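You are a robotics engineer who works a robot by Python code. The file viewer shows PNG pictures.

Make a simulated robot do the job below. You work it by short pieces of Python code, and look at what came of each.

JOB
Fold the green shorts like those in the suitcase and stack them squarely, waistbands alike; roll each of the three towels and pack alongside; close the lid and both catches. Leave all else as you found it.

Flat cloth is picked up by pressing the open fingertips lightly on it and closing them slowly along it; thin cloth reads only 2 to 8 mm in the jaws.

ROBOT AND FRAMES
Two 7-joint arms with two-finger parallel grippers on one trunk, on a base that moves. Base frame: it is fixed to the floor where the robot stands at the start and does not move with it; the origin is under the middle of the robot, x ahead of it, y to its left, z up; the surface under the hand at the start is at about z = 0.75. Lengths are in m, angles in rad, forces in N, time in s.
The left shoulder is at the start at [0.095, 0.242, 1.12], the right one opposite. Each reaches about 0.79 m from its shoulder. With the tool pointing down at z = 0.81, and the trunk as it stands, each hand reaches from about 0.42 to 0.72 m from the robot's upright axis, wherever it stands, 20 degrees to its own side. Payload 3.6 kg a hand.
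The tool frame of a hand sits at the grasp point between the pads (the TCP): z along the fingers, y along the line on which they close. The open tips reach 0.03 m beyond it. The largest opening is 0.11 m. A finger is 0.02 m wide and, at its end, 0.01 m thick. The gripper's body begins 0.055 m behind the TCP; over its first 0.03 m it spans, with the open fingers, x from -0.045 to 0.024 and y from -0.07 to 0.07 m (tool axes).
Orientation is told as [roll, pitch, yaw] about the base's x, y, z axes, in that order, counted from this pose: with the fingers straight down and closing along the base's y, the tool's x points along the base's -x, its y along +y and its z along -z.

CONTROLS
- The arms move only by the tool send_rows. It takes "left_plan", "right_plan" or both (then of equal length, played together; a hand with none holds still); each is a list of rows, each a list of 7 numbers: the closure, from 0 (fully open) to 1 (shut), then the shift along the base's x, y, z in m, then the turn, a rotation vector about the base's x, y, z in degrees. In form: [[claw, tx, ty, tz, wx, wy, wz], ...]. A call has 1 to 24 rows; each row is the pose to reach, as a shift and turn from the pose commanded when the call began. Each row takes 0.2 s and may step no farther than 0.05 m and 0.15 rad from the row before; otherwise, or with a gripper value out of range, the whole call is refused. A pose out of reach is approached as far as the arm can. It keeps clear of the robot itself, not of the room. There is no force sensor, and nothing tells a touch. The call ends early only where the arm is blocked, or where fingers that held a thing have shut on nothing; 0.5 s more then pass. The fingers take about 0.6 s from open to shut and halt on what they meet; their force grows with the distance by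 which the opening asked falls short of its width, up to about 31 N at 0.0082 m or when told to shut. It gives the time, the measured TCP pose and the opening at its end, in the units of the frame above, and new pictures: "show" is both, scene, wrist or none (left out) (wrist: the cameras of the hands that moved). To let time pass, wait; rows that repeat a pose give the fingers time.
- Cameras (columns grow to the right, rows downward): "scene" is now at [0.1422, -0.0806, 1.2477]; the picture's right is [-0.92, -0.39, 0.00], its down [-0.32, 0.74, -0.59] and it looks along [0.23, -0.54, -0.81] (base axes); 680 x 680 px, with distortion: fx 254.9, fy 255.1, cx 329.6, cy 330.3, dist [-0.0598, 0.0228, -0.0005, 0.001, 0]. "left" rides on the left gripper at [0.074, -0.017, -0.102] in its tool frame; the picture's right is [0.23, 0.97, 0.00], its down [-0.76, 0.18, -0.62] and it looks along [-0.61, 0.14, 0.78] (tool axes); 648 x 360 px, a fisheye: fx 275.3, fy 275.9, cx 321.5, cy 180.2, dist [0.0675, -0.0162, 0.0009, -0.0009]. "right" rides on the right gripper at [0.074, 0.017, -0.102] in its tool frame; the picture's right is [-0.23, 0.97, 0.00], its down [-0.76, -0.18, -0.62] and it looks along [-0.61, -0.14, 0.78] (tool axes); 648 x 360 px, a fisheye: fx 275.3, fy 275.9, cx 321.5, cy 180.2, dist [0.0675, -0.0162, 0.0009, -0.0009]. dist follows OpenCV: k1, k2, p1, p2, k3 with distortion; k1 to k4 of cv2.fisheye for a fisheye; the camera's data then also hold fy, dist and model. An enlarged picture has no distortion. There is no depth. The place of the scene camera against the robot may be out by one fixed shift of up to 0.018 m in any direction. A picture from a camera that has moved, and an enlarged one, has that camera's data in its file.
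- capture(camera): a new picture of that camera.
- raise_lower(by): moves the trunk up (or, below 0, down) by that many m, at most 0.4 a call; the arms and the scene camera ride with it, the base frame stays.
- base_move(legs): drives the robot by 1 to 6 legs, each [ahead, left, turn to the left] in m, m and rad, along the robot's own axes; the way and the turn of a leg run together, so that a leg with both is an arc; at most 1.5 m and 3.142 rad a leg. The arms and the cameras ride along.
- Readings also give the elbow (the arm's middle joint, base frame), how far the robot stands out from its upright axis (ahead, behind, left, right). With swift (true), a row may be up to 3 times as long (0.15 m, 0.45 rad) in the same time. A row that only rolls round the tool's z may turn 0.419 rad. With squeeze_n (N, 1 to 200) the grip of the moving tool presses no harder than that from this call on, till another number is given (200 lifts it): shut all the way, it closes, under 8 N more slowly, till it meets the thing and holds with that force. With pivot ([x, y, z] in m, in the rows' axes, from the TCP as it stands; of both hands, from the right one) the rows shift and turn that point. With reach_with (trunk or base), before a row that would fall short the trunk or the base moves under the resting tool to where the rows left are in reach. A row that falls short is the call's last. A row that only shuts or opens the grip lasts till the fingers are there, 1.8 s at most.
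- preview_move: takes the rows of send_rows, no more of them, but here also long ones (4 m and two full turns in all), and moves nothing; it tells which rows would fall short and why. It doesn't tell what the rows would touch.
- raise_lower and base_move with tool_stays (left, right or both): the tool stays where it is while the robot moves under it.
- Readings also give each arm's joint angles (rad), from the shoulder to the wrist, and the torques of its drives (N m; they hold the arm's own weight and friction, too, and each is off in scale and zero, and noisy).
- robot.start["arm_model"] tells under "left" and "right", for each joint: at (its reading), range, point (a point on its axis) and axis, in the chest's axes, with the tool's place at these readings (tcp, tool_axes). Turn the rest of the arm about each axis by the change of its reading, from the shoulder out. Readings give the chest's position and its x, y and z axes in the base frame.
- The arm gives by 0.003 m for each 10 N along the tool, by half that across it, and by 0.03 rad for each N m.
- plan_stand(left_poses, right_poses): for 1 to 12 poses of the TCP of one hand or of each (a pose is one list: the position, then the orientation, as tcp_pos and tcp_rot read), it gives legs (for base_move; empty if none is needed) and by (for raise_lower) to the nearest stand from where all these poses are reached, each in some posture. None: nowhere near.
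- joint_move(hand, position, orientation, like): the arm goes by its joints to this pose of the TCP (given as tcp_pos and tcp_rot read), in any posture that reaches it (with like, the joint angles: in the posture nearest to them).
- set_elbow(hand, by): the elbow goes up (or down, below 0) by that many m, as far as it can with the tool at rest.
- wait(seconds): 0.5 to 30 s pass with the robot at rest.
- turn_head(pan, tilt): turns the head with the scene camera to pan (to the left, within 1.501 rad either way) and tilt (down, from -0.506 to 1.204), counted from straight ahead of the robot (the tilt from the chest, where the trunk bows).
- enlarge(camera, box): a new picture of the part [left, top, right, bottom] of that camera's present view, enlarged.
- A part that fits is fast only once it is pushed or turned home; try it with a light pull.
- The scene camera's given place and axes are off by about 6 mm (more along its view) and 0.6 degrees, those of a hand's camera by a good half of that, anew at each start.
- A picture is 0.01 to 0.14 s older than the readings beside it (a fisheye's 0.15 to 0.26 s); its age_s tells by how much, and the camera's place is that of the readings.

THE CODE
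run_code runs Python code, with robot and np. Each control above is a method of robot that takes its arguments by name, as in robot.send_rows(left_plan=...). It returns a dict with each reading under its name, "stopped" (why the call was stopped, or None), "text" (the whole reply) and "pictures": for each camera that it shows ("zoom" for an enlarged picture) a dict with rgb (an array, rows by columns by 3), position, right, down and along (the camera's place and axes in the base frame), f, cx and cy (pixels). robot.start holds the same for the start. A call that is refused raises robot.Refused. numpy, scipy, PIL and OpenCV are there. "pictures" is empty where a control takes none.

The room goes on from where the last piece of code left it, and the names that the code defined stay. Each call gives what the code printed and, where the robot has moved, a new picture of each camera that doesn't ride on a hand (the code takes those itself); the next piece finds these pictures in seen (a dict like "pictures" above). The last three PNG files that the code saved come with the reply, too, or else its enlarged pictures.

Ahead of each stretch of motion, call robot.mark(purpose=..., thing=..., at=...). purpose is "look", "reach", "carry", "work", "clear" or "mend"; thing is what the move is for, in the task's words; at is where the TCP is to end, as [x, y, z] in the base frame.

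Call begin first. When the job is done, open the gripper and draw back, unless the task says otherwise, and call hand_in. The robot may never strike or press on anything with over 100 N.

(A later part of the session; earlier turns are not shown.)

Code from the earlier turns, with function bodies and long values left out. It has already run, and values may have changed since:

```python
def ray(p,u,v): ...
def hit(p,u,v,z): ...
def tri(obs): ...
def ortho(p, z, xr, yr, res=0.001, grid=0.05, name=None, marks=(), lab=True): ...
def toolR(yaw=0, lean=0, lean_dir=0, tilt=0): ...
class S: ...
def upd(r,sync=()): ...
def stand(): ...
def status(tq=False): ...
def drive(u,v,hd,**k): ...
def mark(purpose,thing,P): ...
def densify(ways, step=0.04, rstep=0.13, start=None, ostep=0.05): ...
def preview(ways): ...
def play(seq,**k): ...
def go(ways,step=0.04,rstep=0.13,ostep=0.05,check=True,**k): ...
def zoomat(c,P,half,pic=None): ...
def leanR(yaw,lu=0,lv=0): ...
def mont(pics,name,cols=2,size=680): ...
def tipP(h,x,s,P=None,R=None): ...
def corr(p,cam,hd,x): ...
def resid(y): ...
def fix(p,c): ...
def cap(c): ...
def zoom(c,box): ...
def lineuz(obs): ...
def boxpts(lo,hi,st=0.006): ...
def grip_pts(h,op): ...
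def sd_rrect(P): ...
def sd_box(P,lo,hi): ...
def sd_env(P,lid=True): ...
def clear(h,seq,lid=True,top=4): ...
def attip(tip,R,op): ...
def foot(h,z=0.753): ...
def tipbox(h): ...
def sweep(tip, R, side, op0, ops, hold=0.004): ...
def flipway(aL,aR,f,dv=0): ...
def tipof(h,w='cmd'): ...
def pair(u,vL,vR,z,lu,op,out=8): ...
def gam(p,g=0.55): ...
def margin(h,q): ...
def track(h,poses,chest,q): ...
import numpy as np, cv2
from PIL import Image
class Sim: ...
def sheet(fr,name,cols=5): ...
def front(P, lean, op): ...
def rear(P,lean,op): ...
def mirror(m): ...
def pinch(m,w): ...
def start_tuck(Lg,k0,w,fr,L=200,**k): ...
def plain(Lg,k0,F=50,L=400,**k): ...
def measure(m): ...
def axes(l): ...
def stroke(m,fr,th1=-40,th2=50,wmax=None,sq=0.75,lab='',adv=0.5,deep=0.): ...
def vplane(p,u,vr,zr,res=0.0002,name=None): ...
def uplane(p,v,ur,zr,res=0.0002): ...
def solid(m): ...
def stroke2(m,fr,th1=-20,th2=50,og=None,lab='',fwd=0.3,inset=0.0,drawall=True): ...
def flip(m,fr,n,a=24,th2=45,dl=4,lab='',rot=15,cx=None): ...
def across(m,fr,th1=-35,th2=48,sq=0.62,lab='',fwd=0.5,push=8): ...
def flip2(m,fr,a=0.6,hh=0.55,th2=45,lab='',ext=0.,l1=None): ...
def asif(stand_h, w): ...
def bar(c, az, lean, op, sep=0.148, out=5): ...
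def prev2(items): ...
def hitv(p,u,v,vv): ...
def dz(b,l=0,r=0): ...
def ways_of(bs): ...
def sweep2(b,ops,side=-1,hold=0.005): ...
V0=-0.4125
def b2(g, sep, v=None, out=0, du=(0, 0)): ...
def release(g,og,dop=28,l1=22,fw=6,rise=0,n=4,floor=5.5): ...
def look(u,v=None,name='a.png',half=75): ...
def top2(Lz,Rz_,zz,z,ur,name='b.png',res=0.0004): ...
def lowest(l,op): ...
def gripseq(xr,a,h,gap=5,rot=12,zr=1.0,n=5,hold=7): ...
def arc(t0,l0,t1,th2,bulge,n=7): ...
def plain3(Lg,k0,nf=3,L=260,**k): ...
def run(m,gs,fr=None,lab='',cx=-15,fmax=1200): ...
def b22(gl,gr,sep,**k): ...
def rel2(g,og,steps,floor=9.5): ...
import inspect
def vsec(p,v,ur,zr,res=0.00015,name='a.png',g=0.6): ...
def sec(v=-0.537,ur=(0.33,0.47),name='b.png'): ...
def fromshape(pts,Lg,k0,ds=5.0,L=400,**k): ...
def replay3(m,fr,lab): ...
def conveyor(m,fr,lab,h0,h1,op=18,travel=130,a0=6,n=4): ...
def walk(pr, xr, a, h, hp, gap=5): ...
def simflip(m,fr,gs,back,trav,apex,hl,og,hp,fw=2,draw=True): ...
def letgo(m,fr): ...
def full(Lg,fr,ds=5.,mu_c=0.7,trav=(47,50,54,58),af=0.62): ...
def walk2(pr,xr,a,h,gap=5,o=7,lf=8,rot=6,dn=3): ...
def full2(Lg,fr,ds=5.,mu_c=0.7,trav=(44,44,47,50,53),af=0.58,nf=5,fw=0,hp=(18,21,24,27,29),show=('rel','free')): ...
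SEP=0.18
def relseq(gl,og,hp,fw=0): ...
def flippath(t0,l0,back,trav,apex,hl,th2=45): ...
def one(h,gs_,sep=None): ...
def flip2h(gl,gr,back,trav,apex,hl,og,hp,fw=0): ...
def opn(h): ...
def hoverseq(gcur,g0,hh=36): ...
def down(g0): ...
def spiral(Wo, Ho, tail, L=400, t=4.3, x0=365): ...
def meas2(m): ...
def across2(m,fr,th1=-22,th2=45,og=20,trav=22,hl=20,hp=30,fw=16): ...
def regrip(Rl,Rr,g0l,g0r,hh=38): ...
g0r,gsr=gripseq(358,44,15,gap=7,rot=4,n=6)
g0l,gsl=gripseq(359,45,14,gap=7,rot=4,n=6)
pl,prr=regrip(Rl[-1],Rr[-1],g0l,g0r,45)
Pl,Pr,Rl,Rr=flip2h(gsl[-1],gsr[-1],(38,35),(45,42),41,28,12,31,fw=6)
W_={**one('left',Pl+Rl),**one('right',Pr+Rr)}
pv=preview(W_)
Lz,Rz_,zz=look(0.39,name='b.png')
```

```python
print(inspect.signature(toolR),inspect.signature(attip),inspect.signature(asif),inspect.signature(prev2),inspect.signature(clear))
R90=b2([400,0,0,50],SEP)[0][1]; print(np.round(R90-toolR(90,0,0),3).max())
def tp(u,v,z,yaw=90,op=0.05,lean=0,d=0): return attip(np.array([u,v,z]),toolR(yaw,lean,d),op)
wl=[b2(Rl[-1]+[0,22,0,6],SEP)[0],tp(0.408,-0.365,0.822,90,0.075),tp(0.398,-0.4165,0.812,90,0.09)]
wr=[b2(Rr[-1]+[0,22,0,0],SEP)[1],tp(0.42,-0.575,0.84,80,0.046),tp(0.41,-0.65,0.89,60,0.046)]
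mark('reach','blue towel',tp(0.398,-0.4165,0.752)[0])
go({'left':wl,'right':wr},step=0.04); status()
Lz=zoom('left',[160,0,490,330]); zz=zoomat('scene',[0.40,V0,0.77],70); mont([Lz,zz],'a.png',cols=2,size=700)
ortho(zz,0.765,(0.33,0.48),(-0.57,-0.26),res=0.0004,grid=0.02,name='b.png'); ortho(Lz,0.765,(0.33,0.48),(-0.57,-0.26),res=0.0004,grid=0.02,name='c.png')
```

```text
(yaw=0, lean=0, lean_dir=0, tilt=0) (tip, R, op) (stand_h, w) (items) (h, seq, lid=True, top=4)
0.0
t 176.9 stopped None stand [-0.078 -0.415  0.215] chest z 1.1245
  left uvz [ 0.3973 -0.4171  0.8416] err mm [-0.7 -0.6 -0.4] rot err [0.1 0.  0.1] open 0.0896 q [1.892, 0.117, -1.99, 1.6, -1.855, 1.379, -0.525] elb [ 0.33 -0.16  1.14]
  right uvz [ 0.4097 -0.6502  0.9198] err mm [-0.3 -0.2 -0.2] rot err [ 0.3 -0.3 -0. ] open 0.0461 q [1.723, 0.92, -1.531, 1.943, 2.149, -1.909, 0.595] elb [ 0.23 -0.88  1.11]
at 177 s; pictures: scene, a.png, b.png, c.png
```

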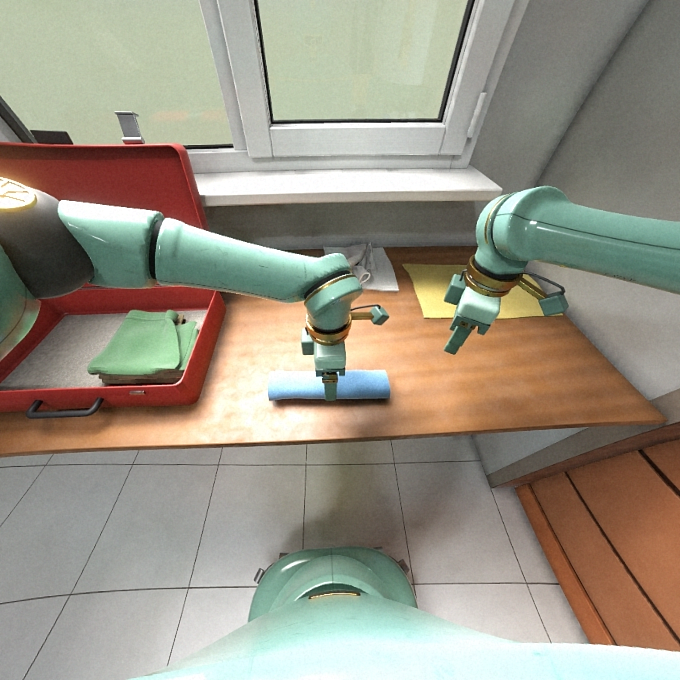

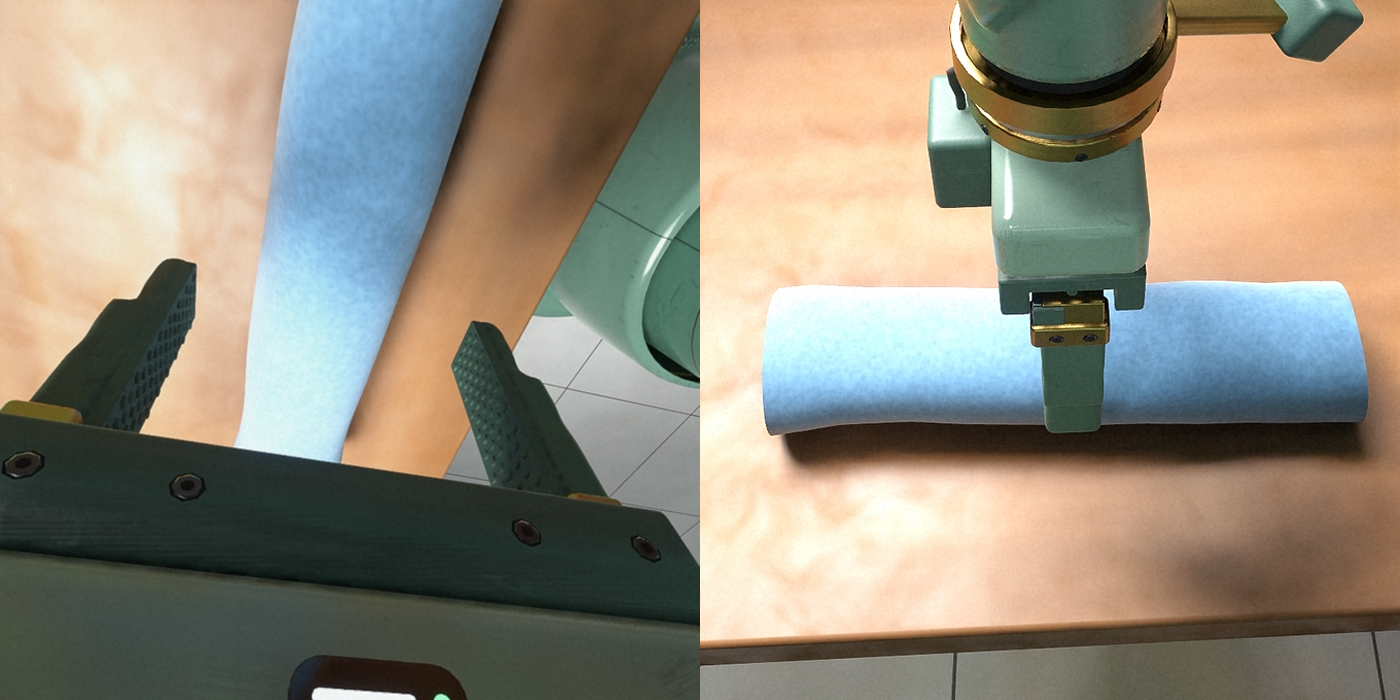

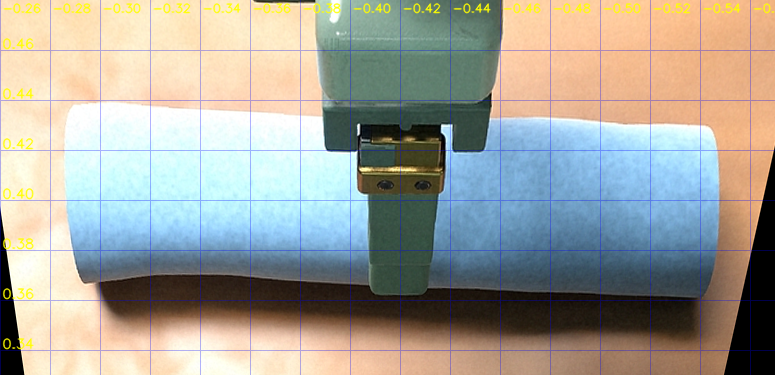

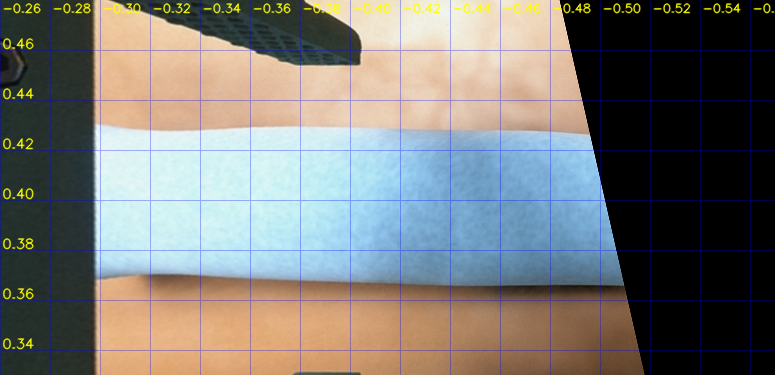

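```python
gp=tp(0.397,-0.417,0.7515,88.5,0.085)
mark('reach','blue towel',gp[0])
seqL=[tp(0.397,-0.417,0.782,89,0.088),gp]+[(gp[0],gp[1],o) for o in (0.068,0.052,0.038,0.026,0.017,0.017)]
play({'left':seqL}); status()
mark('carry','blue towel',tp(0.515,0.285,0.76)[0])
go({'left':[tp(0.397,-0.417,0.79,88.5,0.017),tp(0.41,-0.40,0.85,75,0.017),tp(0.46,-0.30,0.90,30,0.017)]},step=0.035); status()
Lz=zoom('left',[160,0,490,330]); zz=zoomat('scene',[0.46,-0.30,0.92],110); mont([Lz,zz],'a.png',cols=2,size=700)
```

```text
t 180.3 stopped None stand [-0.078 -0.415  0.215] chest z 1.1245
  left uvz [ 0.3965 -0.4166  0.7821] err mm [-0.5  0.4  0.6] rot err [ 0.1 -0.1 -0.1] open 0.0209 q [1.773, 0.086, -2.047, 1.527, -1.918, 1.288, -0.524] elb [ 0.33 -0.17  1.1 ]
  right uvz [ 0.4098 -0.6499  0.9197] err mm [-0.2  0.1 -0.3] rot err [ 0.2 -0.2  0.1] open 0.0461 q [1.723, 0.916, -1.532, 1.941, 2.149, -1.911, 0.595] elb [ 0.23 -0.88  1.11]
t 182.9 stopped None stand [-0.078 -0.415  0.215] chest z 1.1245
  left uvz [ 0.4595 -0.2992  0.9296] err mm [-0.5  0.8 -0.4] rot err [-0.2 -0.1  0. ] open 0.0194 q [2.117, 0.403, -2.046, 1.611, -1.681, 1.463, -1.963] elb [ 0.3  -0.07  1.21]
  right uvz [ 0.41   -0.6499  0.9196] err mm [-0.   0.1 -0.4] rot err [ 0.2 -0.2  0.1] open 0.0461 q [1.723, 0.916, -1.532, 1.941, 2.149, -1.911, 0.595] elb [ 0.23 -0.88  1.11]
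at 184 s; pictures: scene, a.png
```

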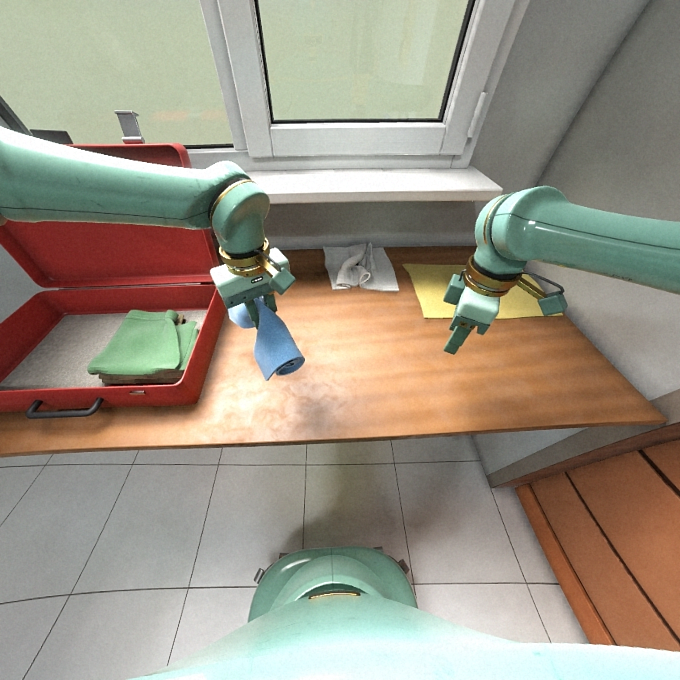

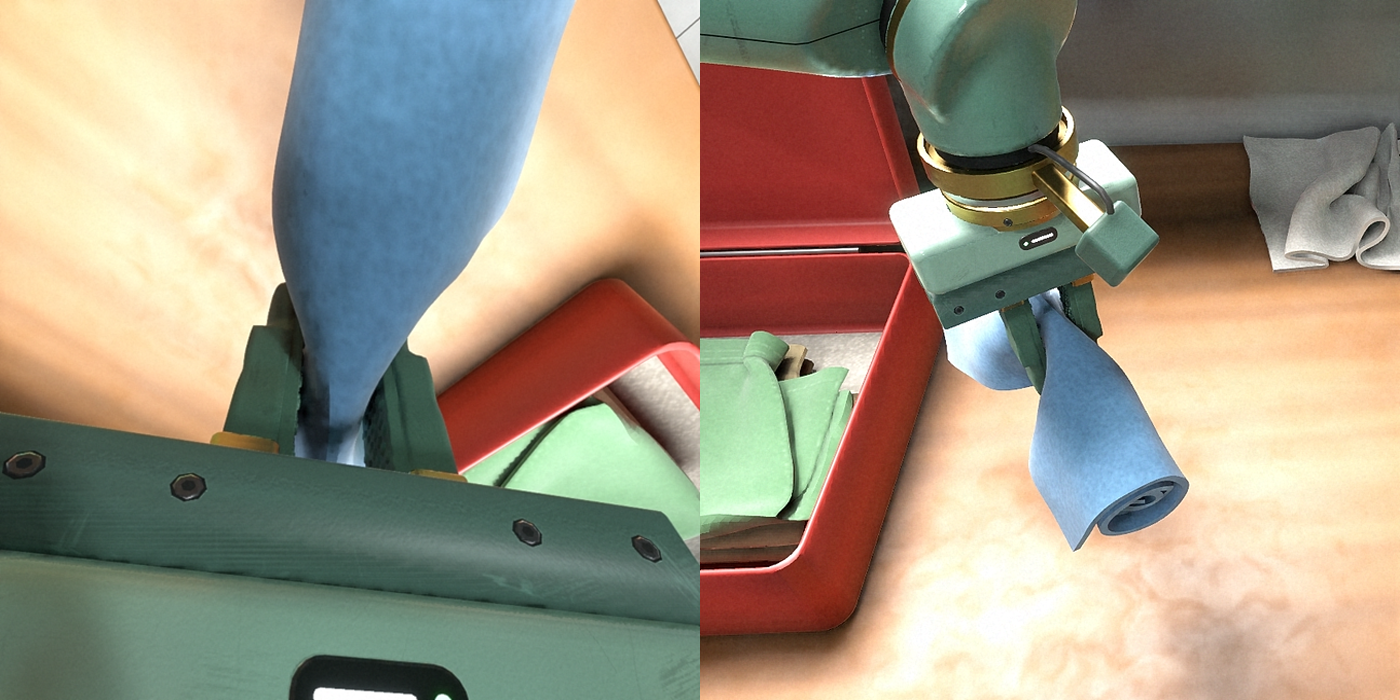

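```python
def shift(ws,d): return [(w[0]-np.array([d[0],d[1],0]),w[1],w[2]) for w in ws]
place=[tp(0.512,0.10,0.90,5,0.017),tp(0.514,0.262,0.885,0,0.017),tp(0.514,0.268,0.79,0,0.017),tp(0.514,0.288,0.762,0,0.017)]
st=stand(); print(st)
for tgt in[(-0.03,-0.22),(-0.04,-0.27)]:
    print(tgt,preview({'left':shift(place,(tgt[0]-st[0],tgt[1]-st[1]))}))
```

```text
[-0.0776 -0.4147  0.2152]
(-0.03, -0.22) left hand would fall short: row 2, 3, 4 (row 2: joint 3, 7 at its end (1 is at the shoulder); short by 0.103 m and 0.052 rad; another posture of the arm reaches the last pose; with reach_with the robot looks for a place from which the rows are in reach)
(-0.04, -0.27) left hand would fall short: row 2, 3, 4 (row 2: joint 7 at its end (1 is at the shoulder); short by 0.158 m and 0.087 rad; another posture of the arm reaches the last pose; with reach_with the robot looks for a place from which the rows are in reach)
at 184 s; pictures: scene
```

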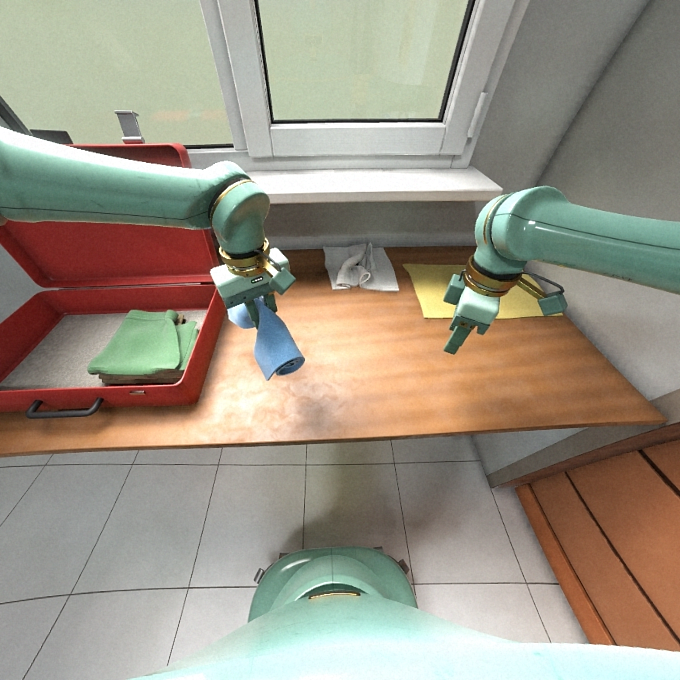

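```python
for tgt in[(-0.03,-0.15),(-0.03,-0.10),(-0.03,-0.05),(-0.03,0.0),(-0.06,-0.05),(-0.06,-0.10)]:
    print(tgt,preview({'left':shift(place[1:],(tgt[0]-st[0],tgt[1]-st[1]))})[:150])
```

```text
(-0.03, -0.15) left hand would fall short: row 1, 2, 3 (row 1: joint 7 at its end (1 is at the shoulder); short by 0.033 m and 0.052 rad; another posture of the arm 
(-0.03, -0.1) every row is in reach
(-0.03, -0.05) every row is in reach
(-0.03, 0.0) every row is in reach
(-0.06, -0.05) every row is in reach
(-0.06, -0.1) left hand would fall short: row 1, 2, 3 (row 1: joint 7 at its end (1 is at the shoulder); short by 0.017 m and 0.035 rad; another posture of the arm
at 184 s; pictures: scene
```

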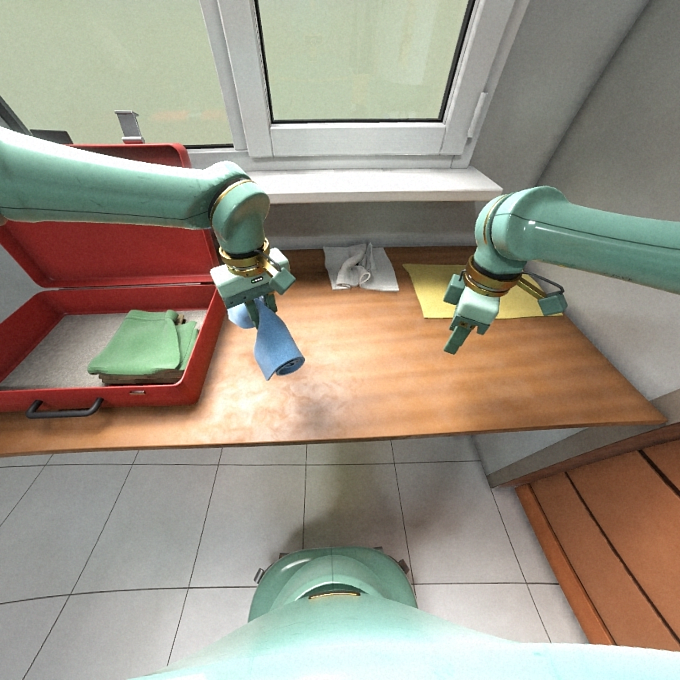

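```python
mark('carry','blue towel',tp(0.514,0.288,0.762)[0])
drive(-0.035,-0.04,0); status()
r=robot.turn_head(pan=0.45,tilt=0.8); upd(r)
zz=zoomat('scene',[0.515,0.2,0.79],130); Image.fromarray(zz['rgb']).save('a.png')
ortho(zz,0.757,(0.33,0.70),(-0.02,0.38),res=0.0005,grid=0.02,name='b.png'); ortho(zz,0.836,(0.33,0.70),(-0.02,0.38),res=0.0005,grid=0.02,name='c.png')
```

```text
t 186.7 stopped None stand [-0.032 -0.035  0.101] chest z 1.1245
  left uvz [0.5027 0.073  0.9292] err mm [0. 0. 0.] rot err [0. 0. 0.] open 0.0194 q [2.117, 0.401, -2.046, 1.611, -1.682, 1.463, -1.96] elb [0.35 0.3  1.21]
  right uvz [ 0.4517 -0.2767  0.9192] err mm [0. 0. 0.] rot err [0. 0. 0.] open 0.0461 q [1.723, 0.916, -1.532, 1.941, 2.149, -1.913, 0.595] elb [ 0.28 -0.51  1.11]
at 188 s; pictures: scene, a.png, b.png, c.png
```

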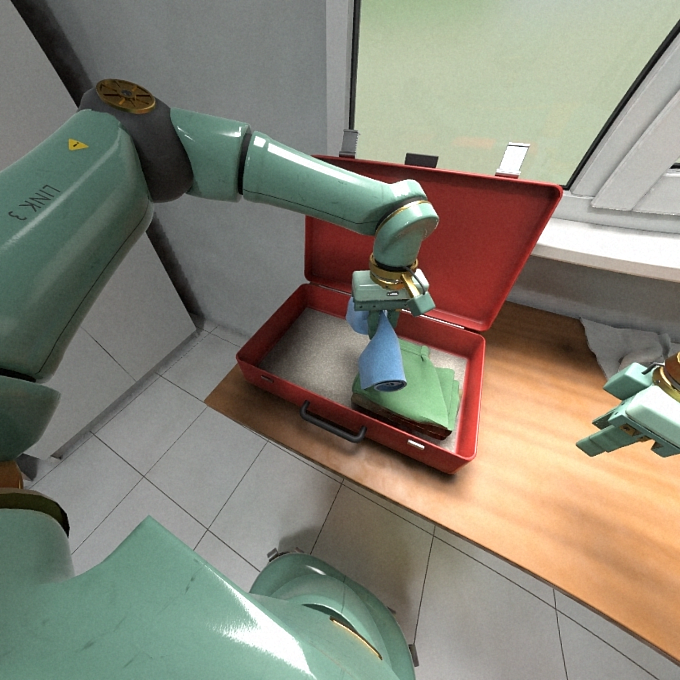

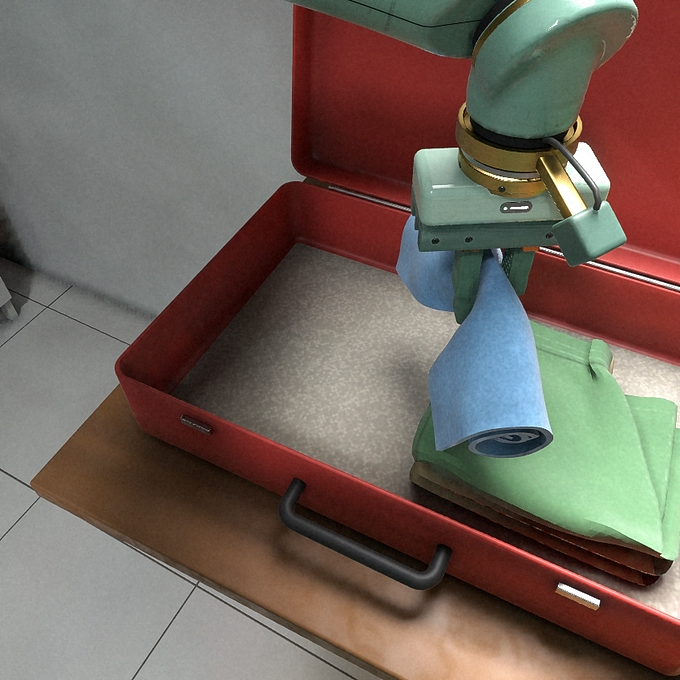

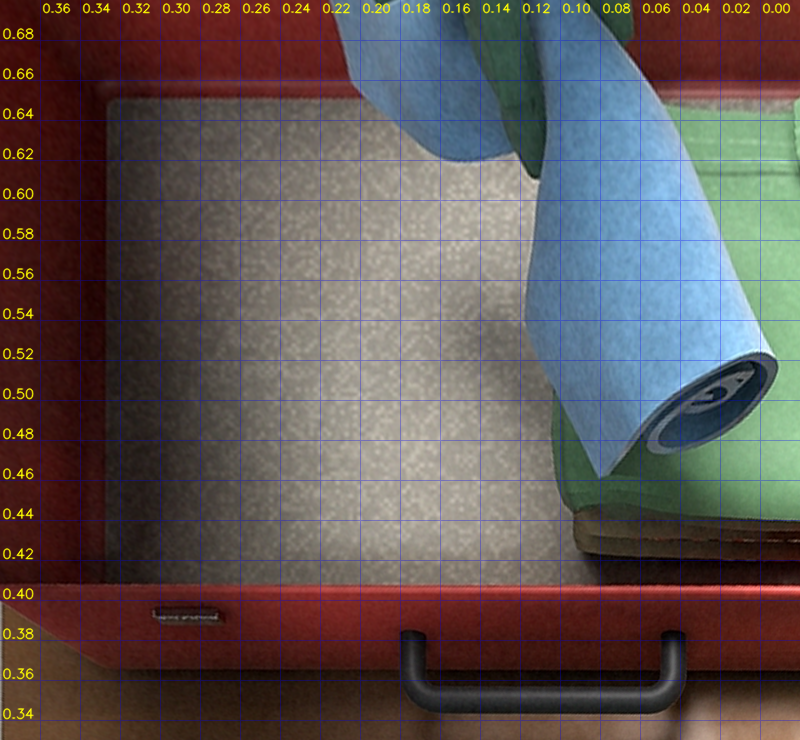

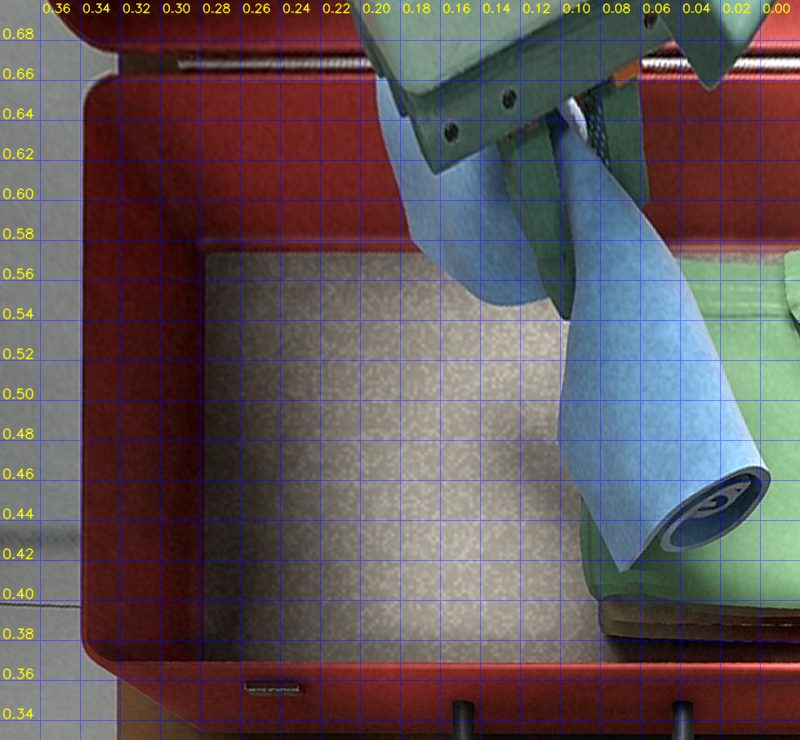

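```python
o=0.017
place=[tp(0.511,0.17,0.90,12,o),tp(0.514,0.255,0.885,0,o),tp(0.514,0.266,0.84,0,o),tp(0.514,0.268,0.795,0,o),tp(0.514,0.276,0.777,0,o),tp(0.514,0.292,0.763,0,o)]
print(preview({'left':place})); 
sq=densify({'left':place},0.04,0.13); print(clear('left',sq['left'] if isinstance(sq,dict) else sq))
go({'left':place[:3]}); status()
Lz=cap('left'); zz=zoomat('scene',[0.515,0.26,0.81],110); mont([zz],'a.png',cols=1,size=800); Image.fromarray(Lz['rgb']).resize((1296,720)).save('b.png')
```

```text
every row is in reach
[('body-case', 0.0117, 11), ('finger-table', 0.013, 11), ('finger-case', 0.0135, 11), ('cam-case', 0.0644, 11)]
t 190.3 stopped None stand [-0.032 -0.035  0.101] chest z 1.1245
  left uvz [0.514  0.2658 0.87  ] err mm [-0.  -0.2  0. ] rot err [ 0.3 -0.  -0. ] open 0.0194 q [2.08, 0.803, -2.213, 1.613, -1.751, 1.358, -2.824] elb [0.29 0.41 1.17]
  right uvz [ 0.4518 -0.2764  0.9195] err mm [0.1 0.4 0.3] rot err [0. 0. 0.] open 0.0461 q [1.723, 0.916, -1.532, 1.941, 2.149, -1.911, 0.595] elb [ 0.28 -0.51  1.11]
at 191 s; pictures: scene, a.png, b.png
```

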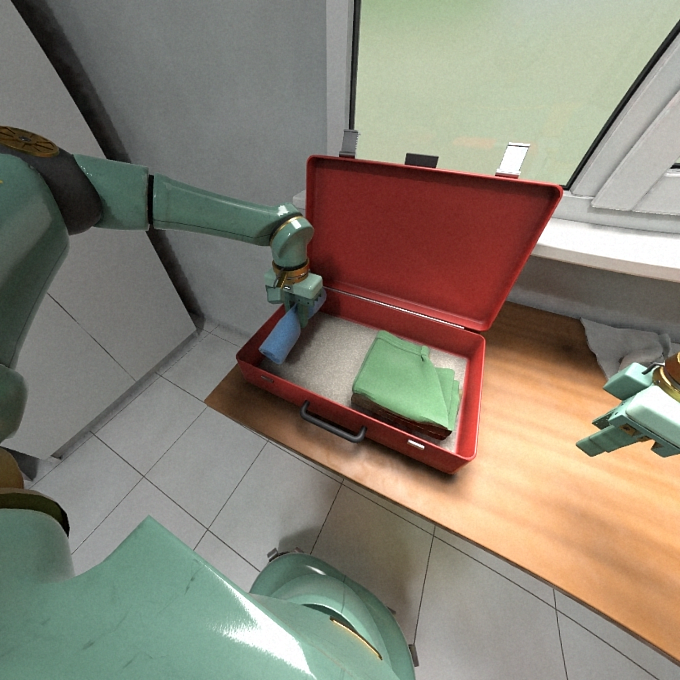

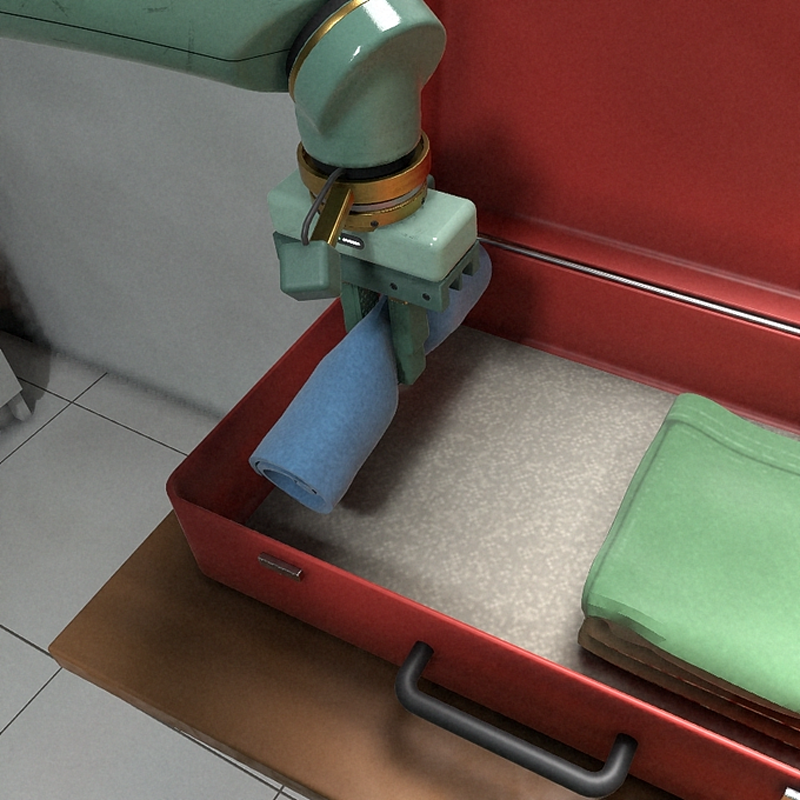

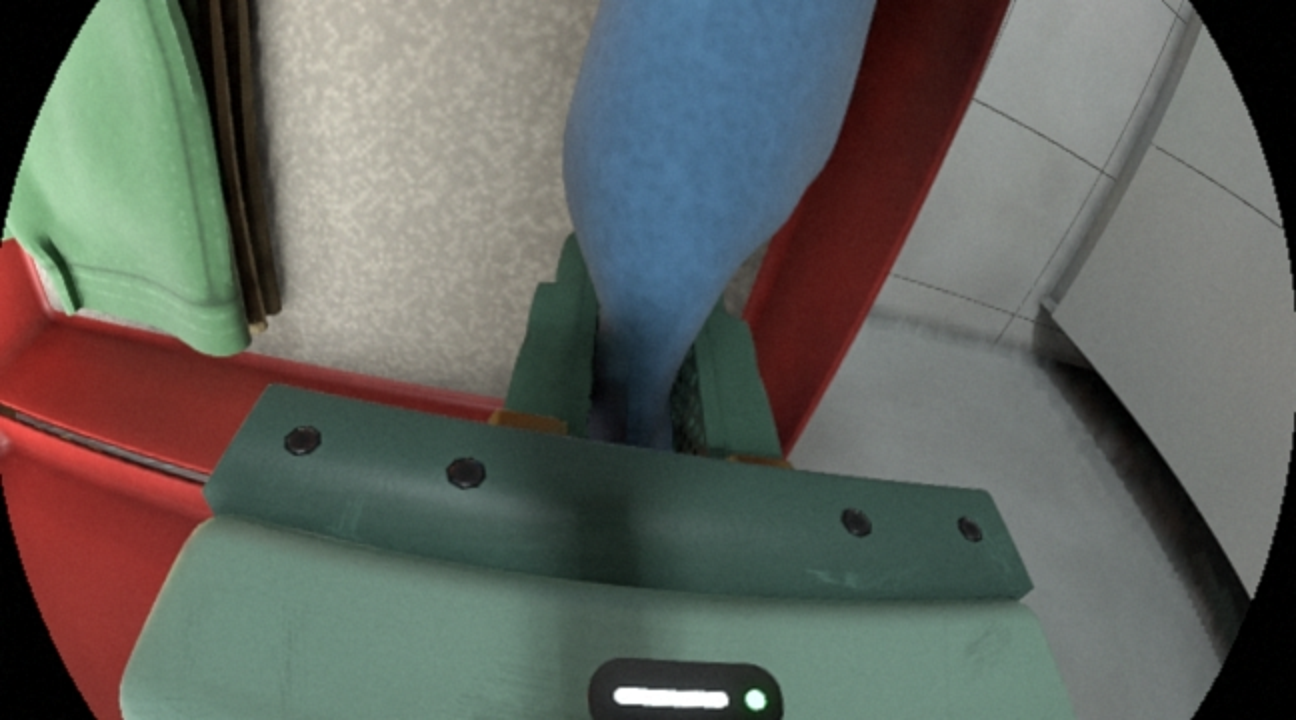

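```python
def onv(p,px,v):
    a=np.array(hit(p,px,0.9)); b=np.array(hit(p,px,0.7)); k=(v-a[1])/(b[1]-a[1]); return a+(b-a)*k
for px in[(275,465),(300,500),(485,262)]:
    print(np.round(onv(zz,np.array(px)*680/800,0.266),3))
```

```text
Traceback (most recent call last):
  File "code122", line 4, in <module>
    print(np.round(onv(zz,np.array(px)*680/800,0.266),3))
                   ~~~^^^^^^^^^^^^^^^^^^^^^^^^^^^^^^^
  File "code122", line 2, in onv
    a=np.array(hit(p,px,0.9)); b=np.array(hit(p,px,0.7)); k=(v-a[1])/(b[1]-a[1]); return a+(b-a)*k
               ~~~^^^^^^^^^^
TypeError: hit() missing 1 required positional argument: 'z'
at 191 s; pictures: none, as the robot has not moved
```

```python
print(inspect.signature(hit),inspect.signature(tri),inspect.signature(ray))
def onv(p,px,v,ax=1):
    a=np.array(hit(p,px[0],px[1],0.9)); b=np.array(hit(p,px[0],px[1],0.7)); k=(v-a[ax])/(b[ax]-a[ax]); return a+(b-a)*k
for px in[(275,465),(290,485),(300,500),(485,262)]:
    print(np.round(onv(zz,np.array(px)*680/800,0.266),3))
```

```text
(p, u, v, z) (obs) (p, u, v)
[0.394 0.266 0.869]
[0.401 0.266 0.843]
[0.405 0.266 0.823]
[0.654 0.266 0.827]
at 191 s; pictures: none, as the robot has not moved
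```

```python
U=0.507
place=[tp(U,0.267,0.822,0,o),tp(U,0.268,0.797,0,o),tp(U,0.272,0.781,0,o),tp(U,0.281,0.770,0,o),tp(U+0.002,0.293,0.763,0,o)]
play({'left':place}); status()
zz=zoomat('scene',[0.515,0.26,0.79],100)
mark('clear','blue towel',[0.47,0.22,0.92])
vl=0.293+0.0097
rel=[tp(U+0.002,vl+d-op/2,0.763,0,op) for op,d in((0.032,0.002),(0.050,0.005),(0.068,0.007))]
up_=[tp(U+0.002,0.276,0.785,0,0.07),tp(U,0.276,0.82,0,0.07),tp(U-0.01,0.262,0.86,3,0.06),tp(0.49,0.225,0.885,10,0.05),tp(0.48,0.18,0.895,17,0.045)]
print(clear('left',rel+up_))
play({'left':rel+up_}); status()
z2=zoomat('scene',[0.515,0.26,0.79],100); mont([zz,z2],'a.png',cols=2,size=750); Lz=cap('left'); Image.fromarray(Lz['rgb']).resize((1296,720)).save('b.png')
```

```text
t 192.6 stopped None stand [-0.032 -0.035  0.101] chest z 1.1245
  left uvz [0.5085 0.293  0.7935] err mm [-0.5  0.   0.5] rot err [-0.2 -0.1  0.1] open 0.0194 q [1.904, 0.827, -2.217, 1.532, -1.777, 1.196, -2.826] elb [0.29 0.42 1.13]
  right uvz [ 0.4515 -0.2764  0.9195] err mm [-0.1  0.4  0.3] rot err [0. 0. 0.] open 0.0461 q [1.723, 0.916, -1.532, 1.941, 2.149, -1.911, 0.595] elb [ 0.28 -0.51  1.11]
[('finger-case', 0.003, 3), ('body-case', 0.003, 2), ('finger-table', 0.013, 0), ('cam-case', 0.0616, 0)]
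t 194.7 stopped None stand [-0.032 -0.035  0.101] chest z 1.1242
  left uvz [0.4791 0.18   0.9251] err mm [-0.9  0.   0.1] rot err [ 0.4 -0.2  0.3] open 0.0454 q [2.189, 0.709, -2.133, 1.817, -1.758, 1.457, -2.278] elb [0.3  0.39 1.21]
  right uvz [ 0.4515 -0.276   0.9194] err mm [-0.2  0.7  0.2] rot err [0. 0. 0.] open 0.0461 q [1.723, 0.916, -1.532, 1.941, 2.15, -1.913, 0.595] elb [ 0.28 -0.51  1.11]
at 195 s; pictures: scene, a.png, b.png
```

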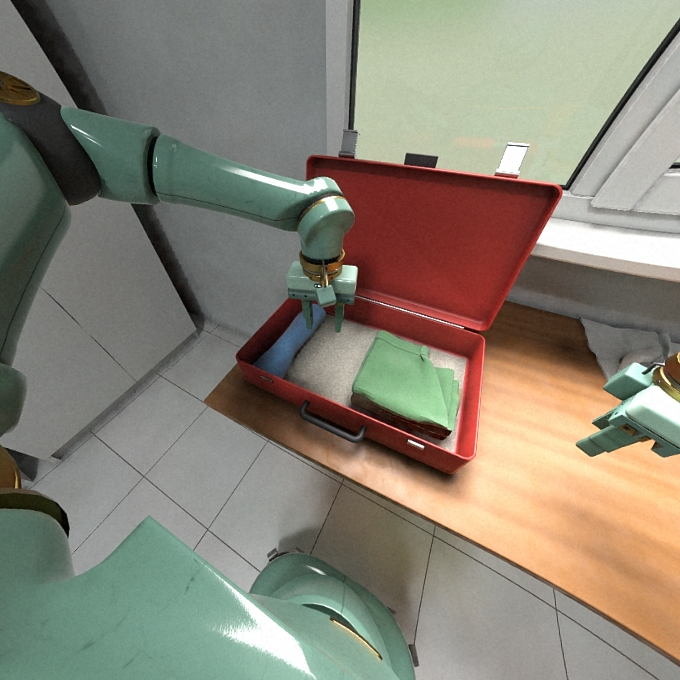

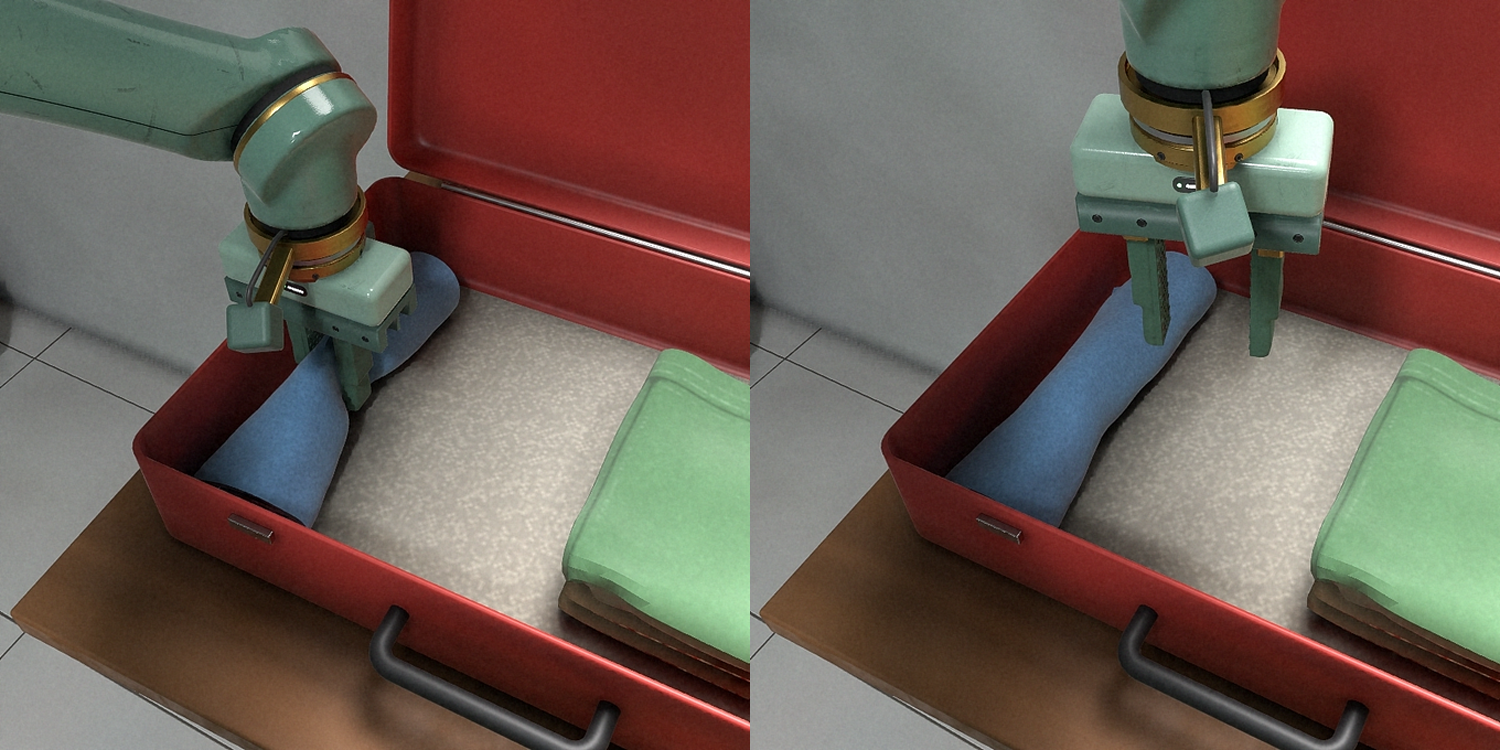

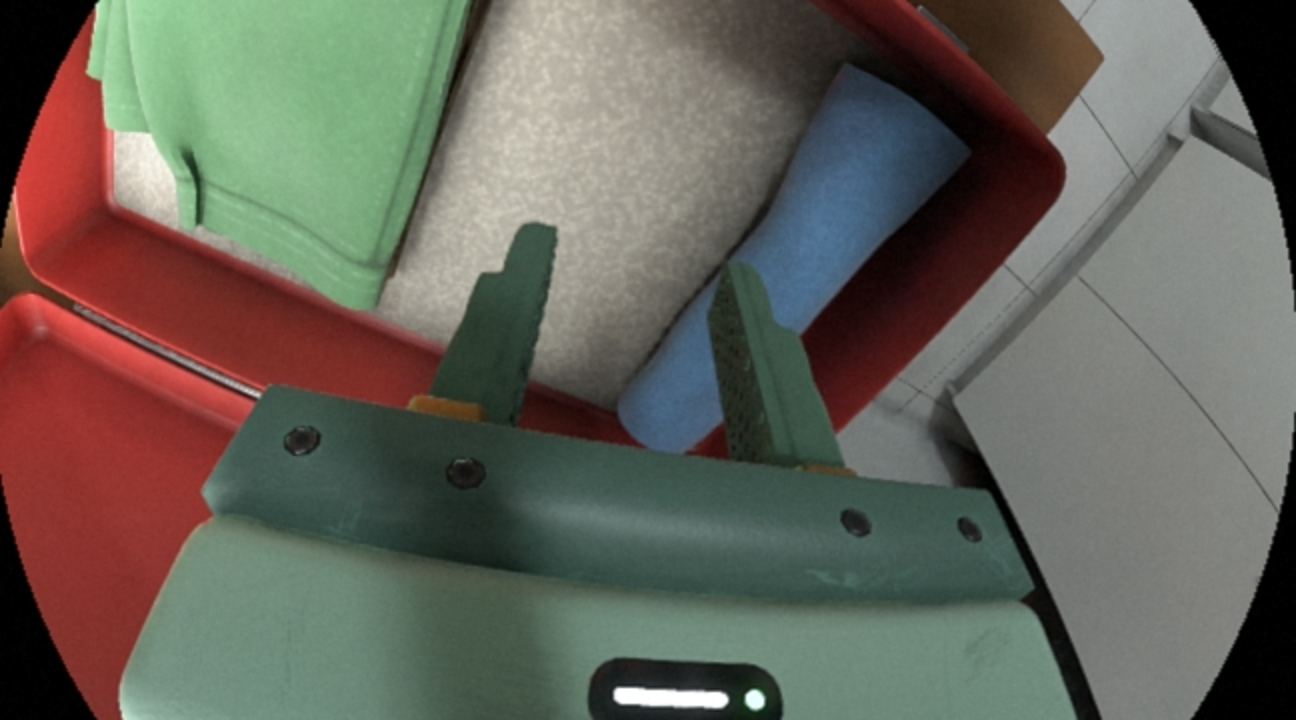

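```python
def shiftpv(h,ws,tgt):
    st=stand(); return preview({h:shift(ws,(tgt[0]-st[0],tgt[1]-st[1]))})
for ln in(12,16,20):
    R=leanR(0,-ln,0); w=[attip(np.array([0.70,-0.46,0.81]),R,0.04),attip(np.array([0.742,-0.455,0.7495]),R,0.04)]
    print(ln,np.round(R[:,2],2),[shiftpv('right',w,t)[:90] for t in((0.04,-0.415),(0.02,-0.38))],clear('right',w))
```

```text
12 [ 0.21 -0.   -0.98] ['right hand would fall short: row 2 (row 2: the arm is stretched; short by 0.017 m and 0.0 ', 'right hand would fall short: row 2 (row 2: the arm is stretched; short by 0.027 m and 0.0 '] [('finger-table', -0.0026, 1), ('wrist-sill', 0.0163, 1), ('body-sill', 0.0486, 0), ('body-table', 0.0695, 1)]
16 [ 0.28 -0.   -0.96] ['every row is in reach', 'right hand would fall short: row 2 (row 2: the arm is stretched; short by 0.011 m and 0.0 '] [('finger-table', -0.0033, 1), ('wrist-sill', 0.0256, 1), ('body-sill', 0.0564, 0), ('body-table', 0.0672, 1)]
20 [ 0.34 -0.   -0.94] ['every row is in reach', 'every row is in reach'] [('finger-table', -0.0039, 1), ('wrist-sill', 0.0385, 1), ('body-table', 0.0645, 1), ('body-sill', 0.0653, 0)]
at 195 s; pictures: scene
```

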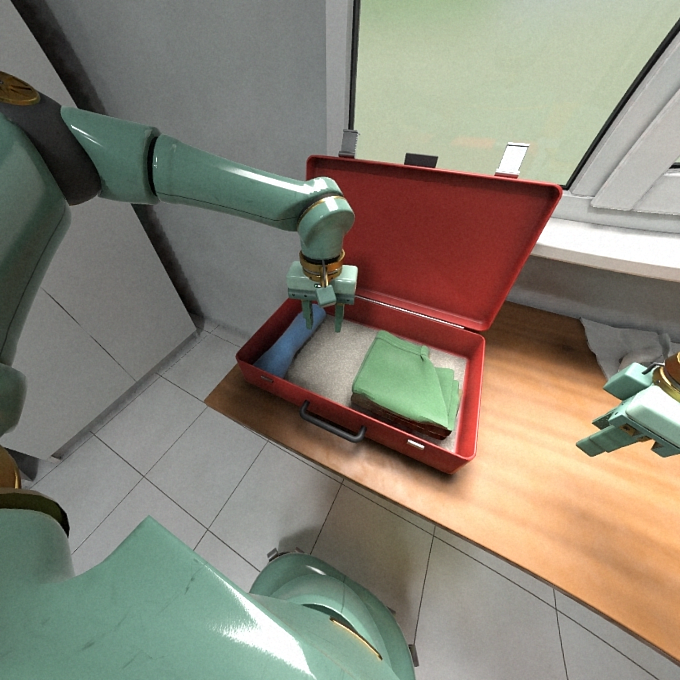

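```python
mark('reach','white towel',[0.742,-0.455,0.78])
drive(0.04,-0.40,0); 
r=robot.turn_head(pan=-0.05,tilt=0.85); upd(r); status()
zw=zoomat('scene',[0.83,-0.54,0.76],55); Image.fromarray(zw['rgb']).resize((900,900)).save('a.png')
ortho(zw,0.753,(0.68,1.0),(-0.72,-0.38),res=0.0004,grid=0.02,name='b.png')
```

```text
t 198.2 stopped None stand [ 0.043 -0.403 -0.071] chest z 1.1243
  left uvz [ 0.5523 -0.1898  0.9247] err mm [-0.4  2.6 -0.3] rot err [-0.2  0.1 -0. ] open 0.0454 q [2.187, 0.712, -2.133, 1.815, -1.756, 1.456, -2.285] elb [0.38 0.02 1.21]
  right uvz [ 0.5227 -0.6467  0.9192] err mm [-0.5  2.5  0.5] rot err [-0.2 -0.   0.1] open 0.0461 q [1.723, 0.916, -1.532, 1.941, 2.15, -1.911, 0.595] elb [ 0.35 -0.88  1.11]
at 198 s; pictures: scene, a.png, b.png
```

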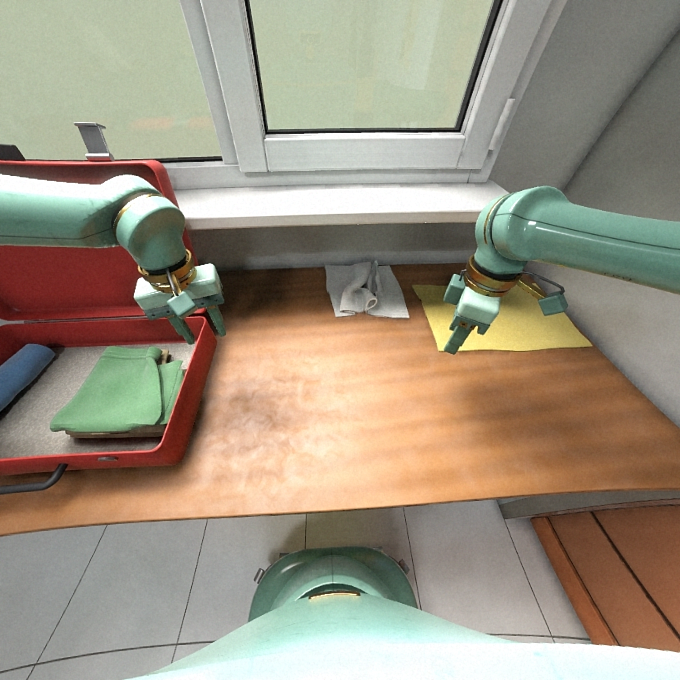

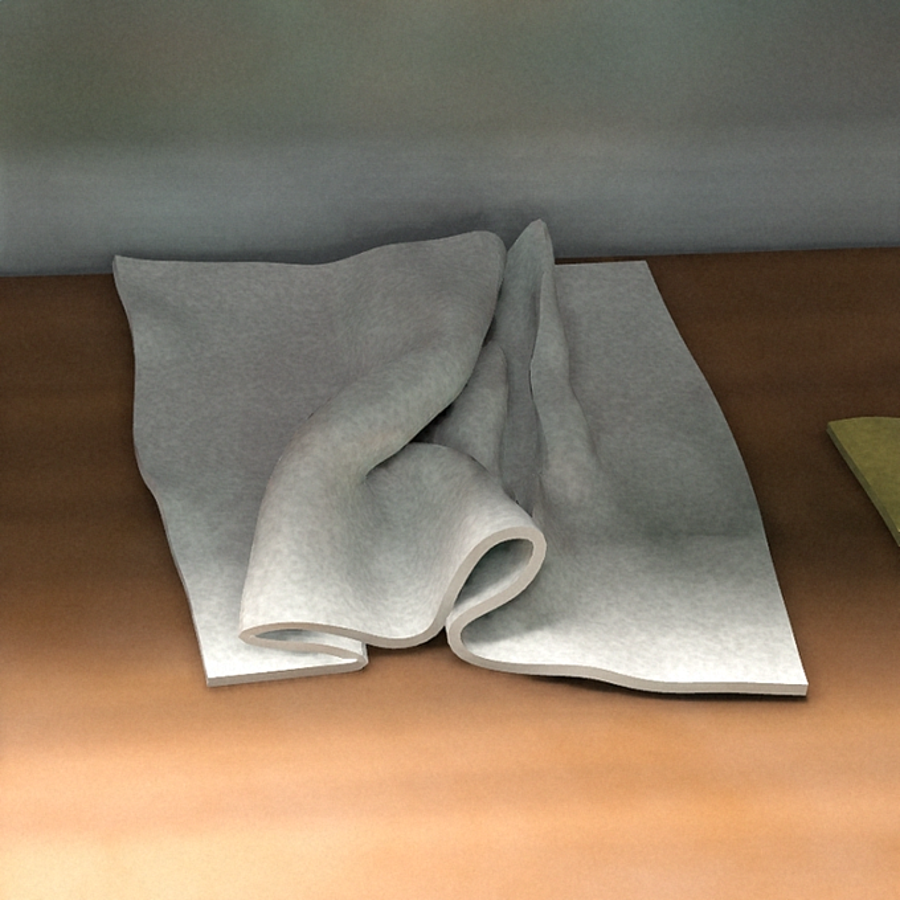

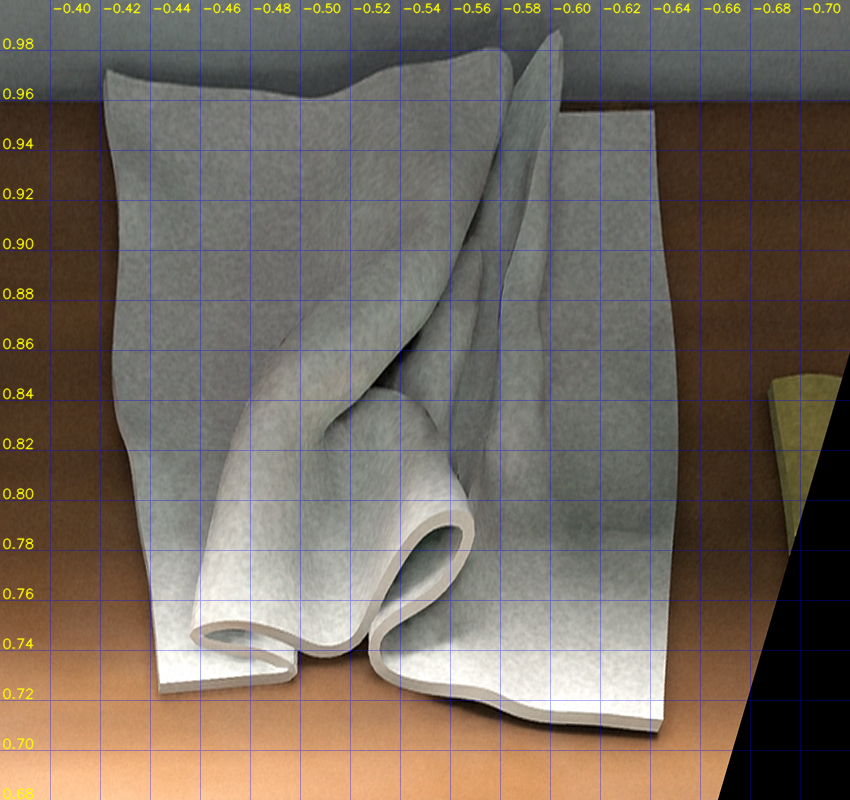

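```python
Rw=leanR(0,-18,0)
tw=np.array([0.744,-0.539,0.760])
hov=attip(tw-Rw[:,2]*0.07,Rw,0.07)
w=[attip(np.array([0.60,-0.60,0.88]),leanR(30,-8,0),0.06),attip(np.array([0.69,-0.55,0.85]),leanR(6,-16,0),0.07),hov]
fin=attip(tw,Rw,0.07)
print(preview({'right':w+[fin]})); sq=densify({'right':w+[fin]},0.04,0.13); print(clear('right',sq['right']))
mark('reach','white towel',fin[0])
go({'right':w}); status()
Rz_=cap('right'); Rq=zoom('right',[190,20,450,280]); mont([Rq,zoomat('scene',[0.76,-0.54,0.78],55)],'a.png',cols=2,size=750)
ortho(Rq,0.753,(0.68,0.86),(-0.68,-0.42),res=0.0003,grid=0.02,name='b.png')
```

```text
every row is in reach
[('finger-table', 0.0069, 12), ('wrist-sill', 0.0246, 12), ('body-sill', 0.033, 10), ('body-table', 0.0764, 12)]
t 200.9 stopped None stand [ 0.043 -0.403 -0.071] chest z 1.1243
  left uvz [ 0.5524 -0.1899  0.9248] err mm [-0.3  2.6 -0.2] rot err [-0.2  0.1 -0. ] open 0.0454 q [2.187, 0.712, -2.133, 1.815, -1.756, 1.456, -2.285] elb [0.38 0.02 1.21]
  right uvz [ 0.7126 -0.5368  0.856 ] err mm [-0.5  2.2  0.9] rot err [-0.1  0.3  0.1] open 0.07 q [1.613, 0.332, -1.552, 1.133, 1.644, -1.497, 1.283] elb [ 0.43 -0.72  1.07]
at 201 s; pictures: scene, a.png, b.png
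```

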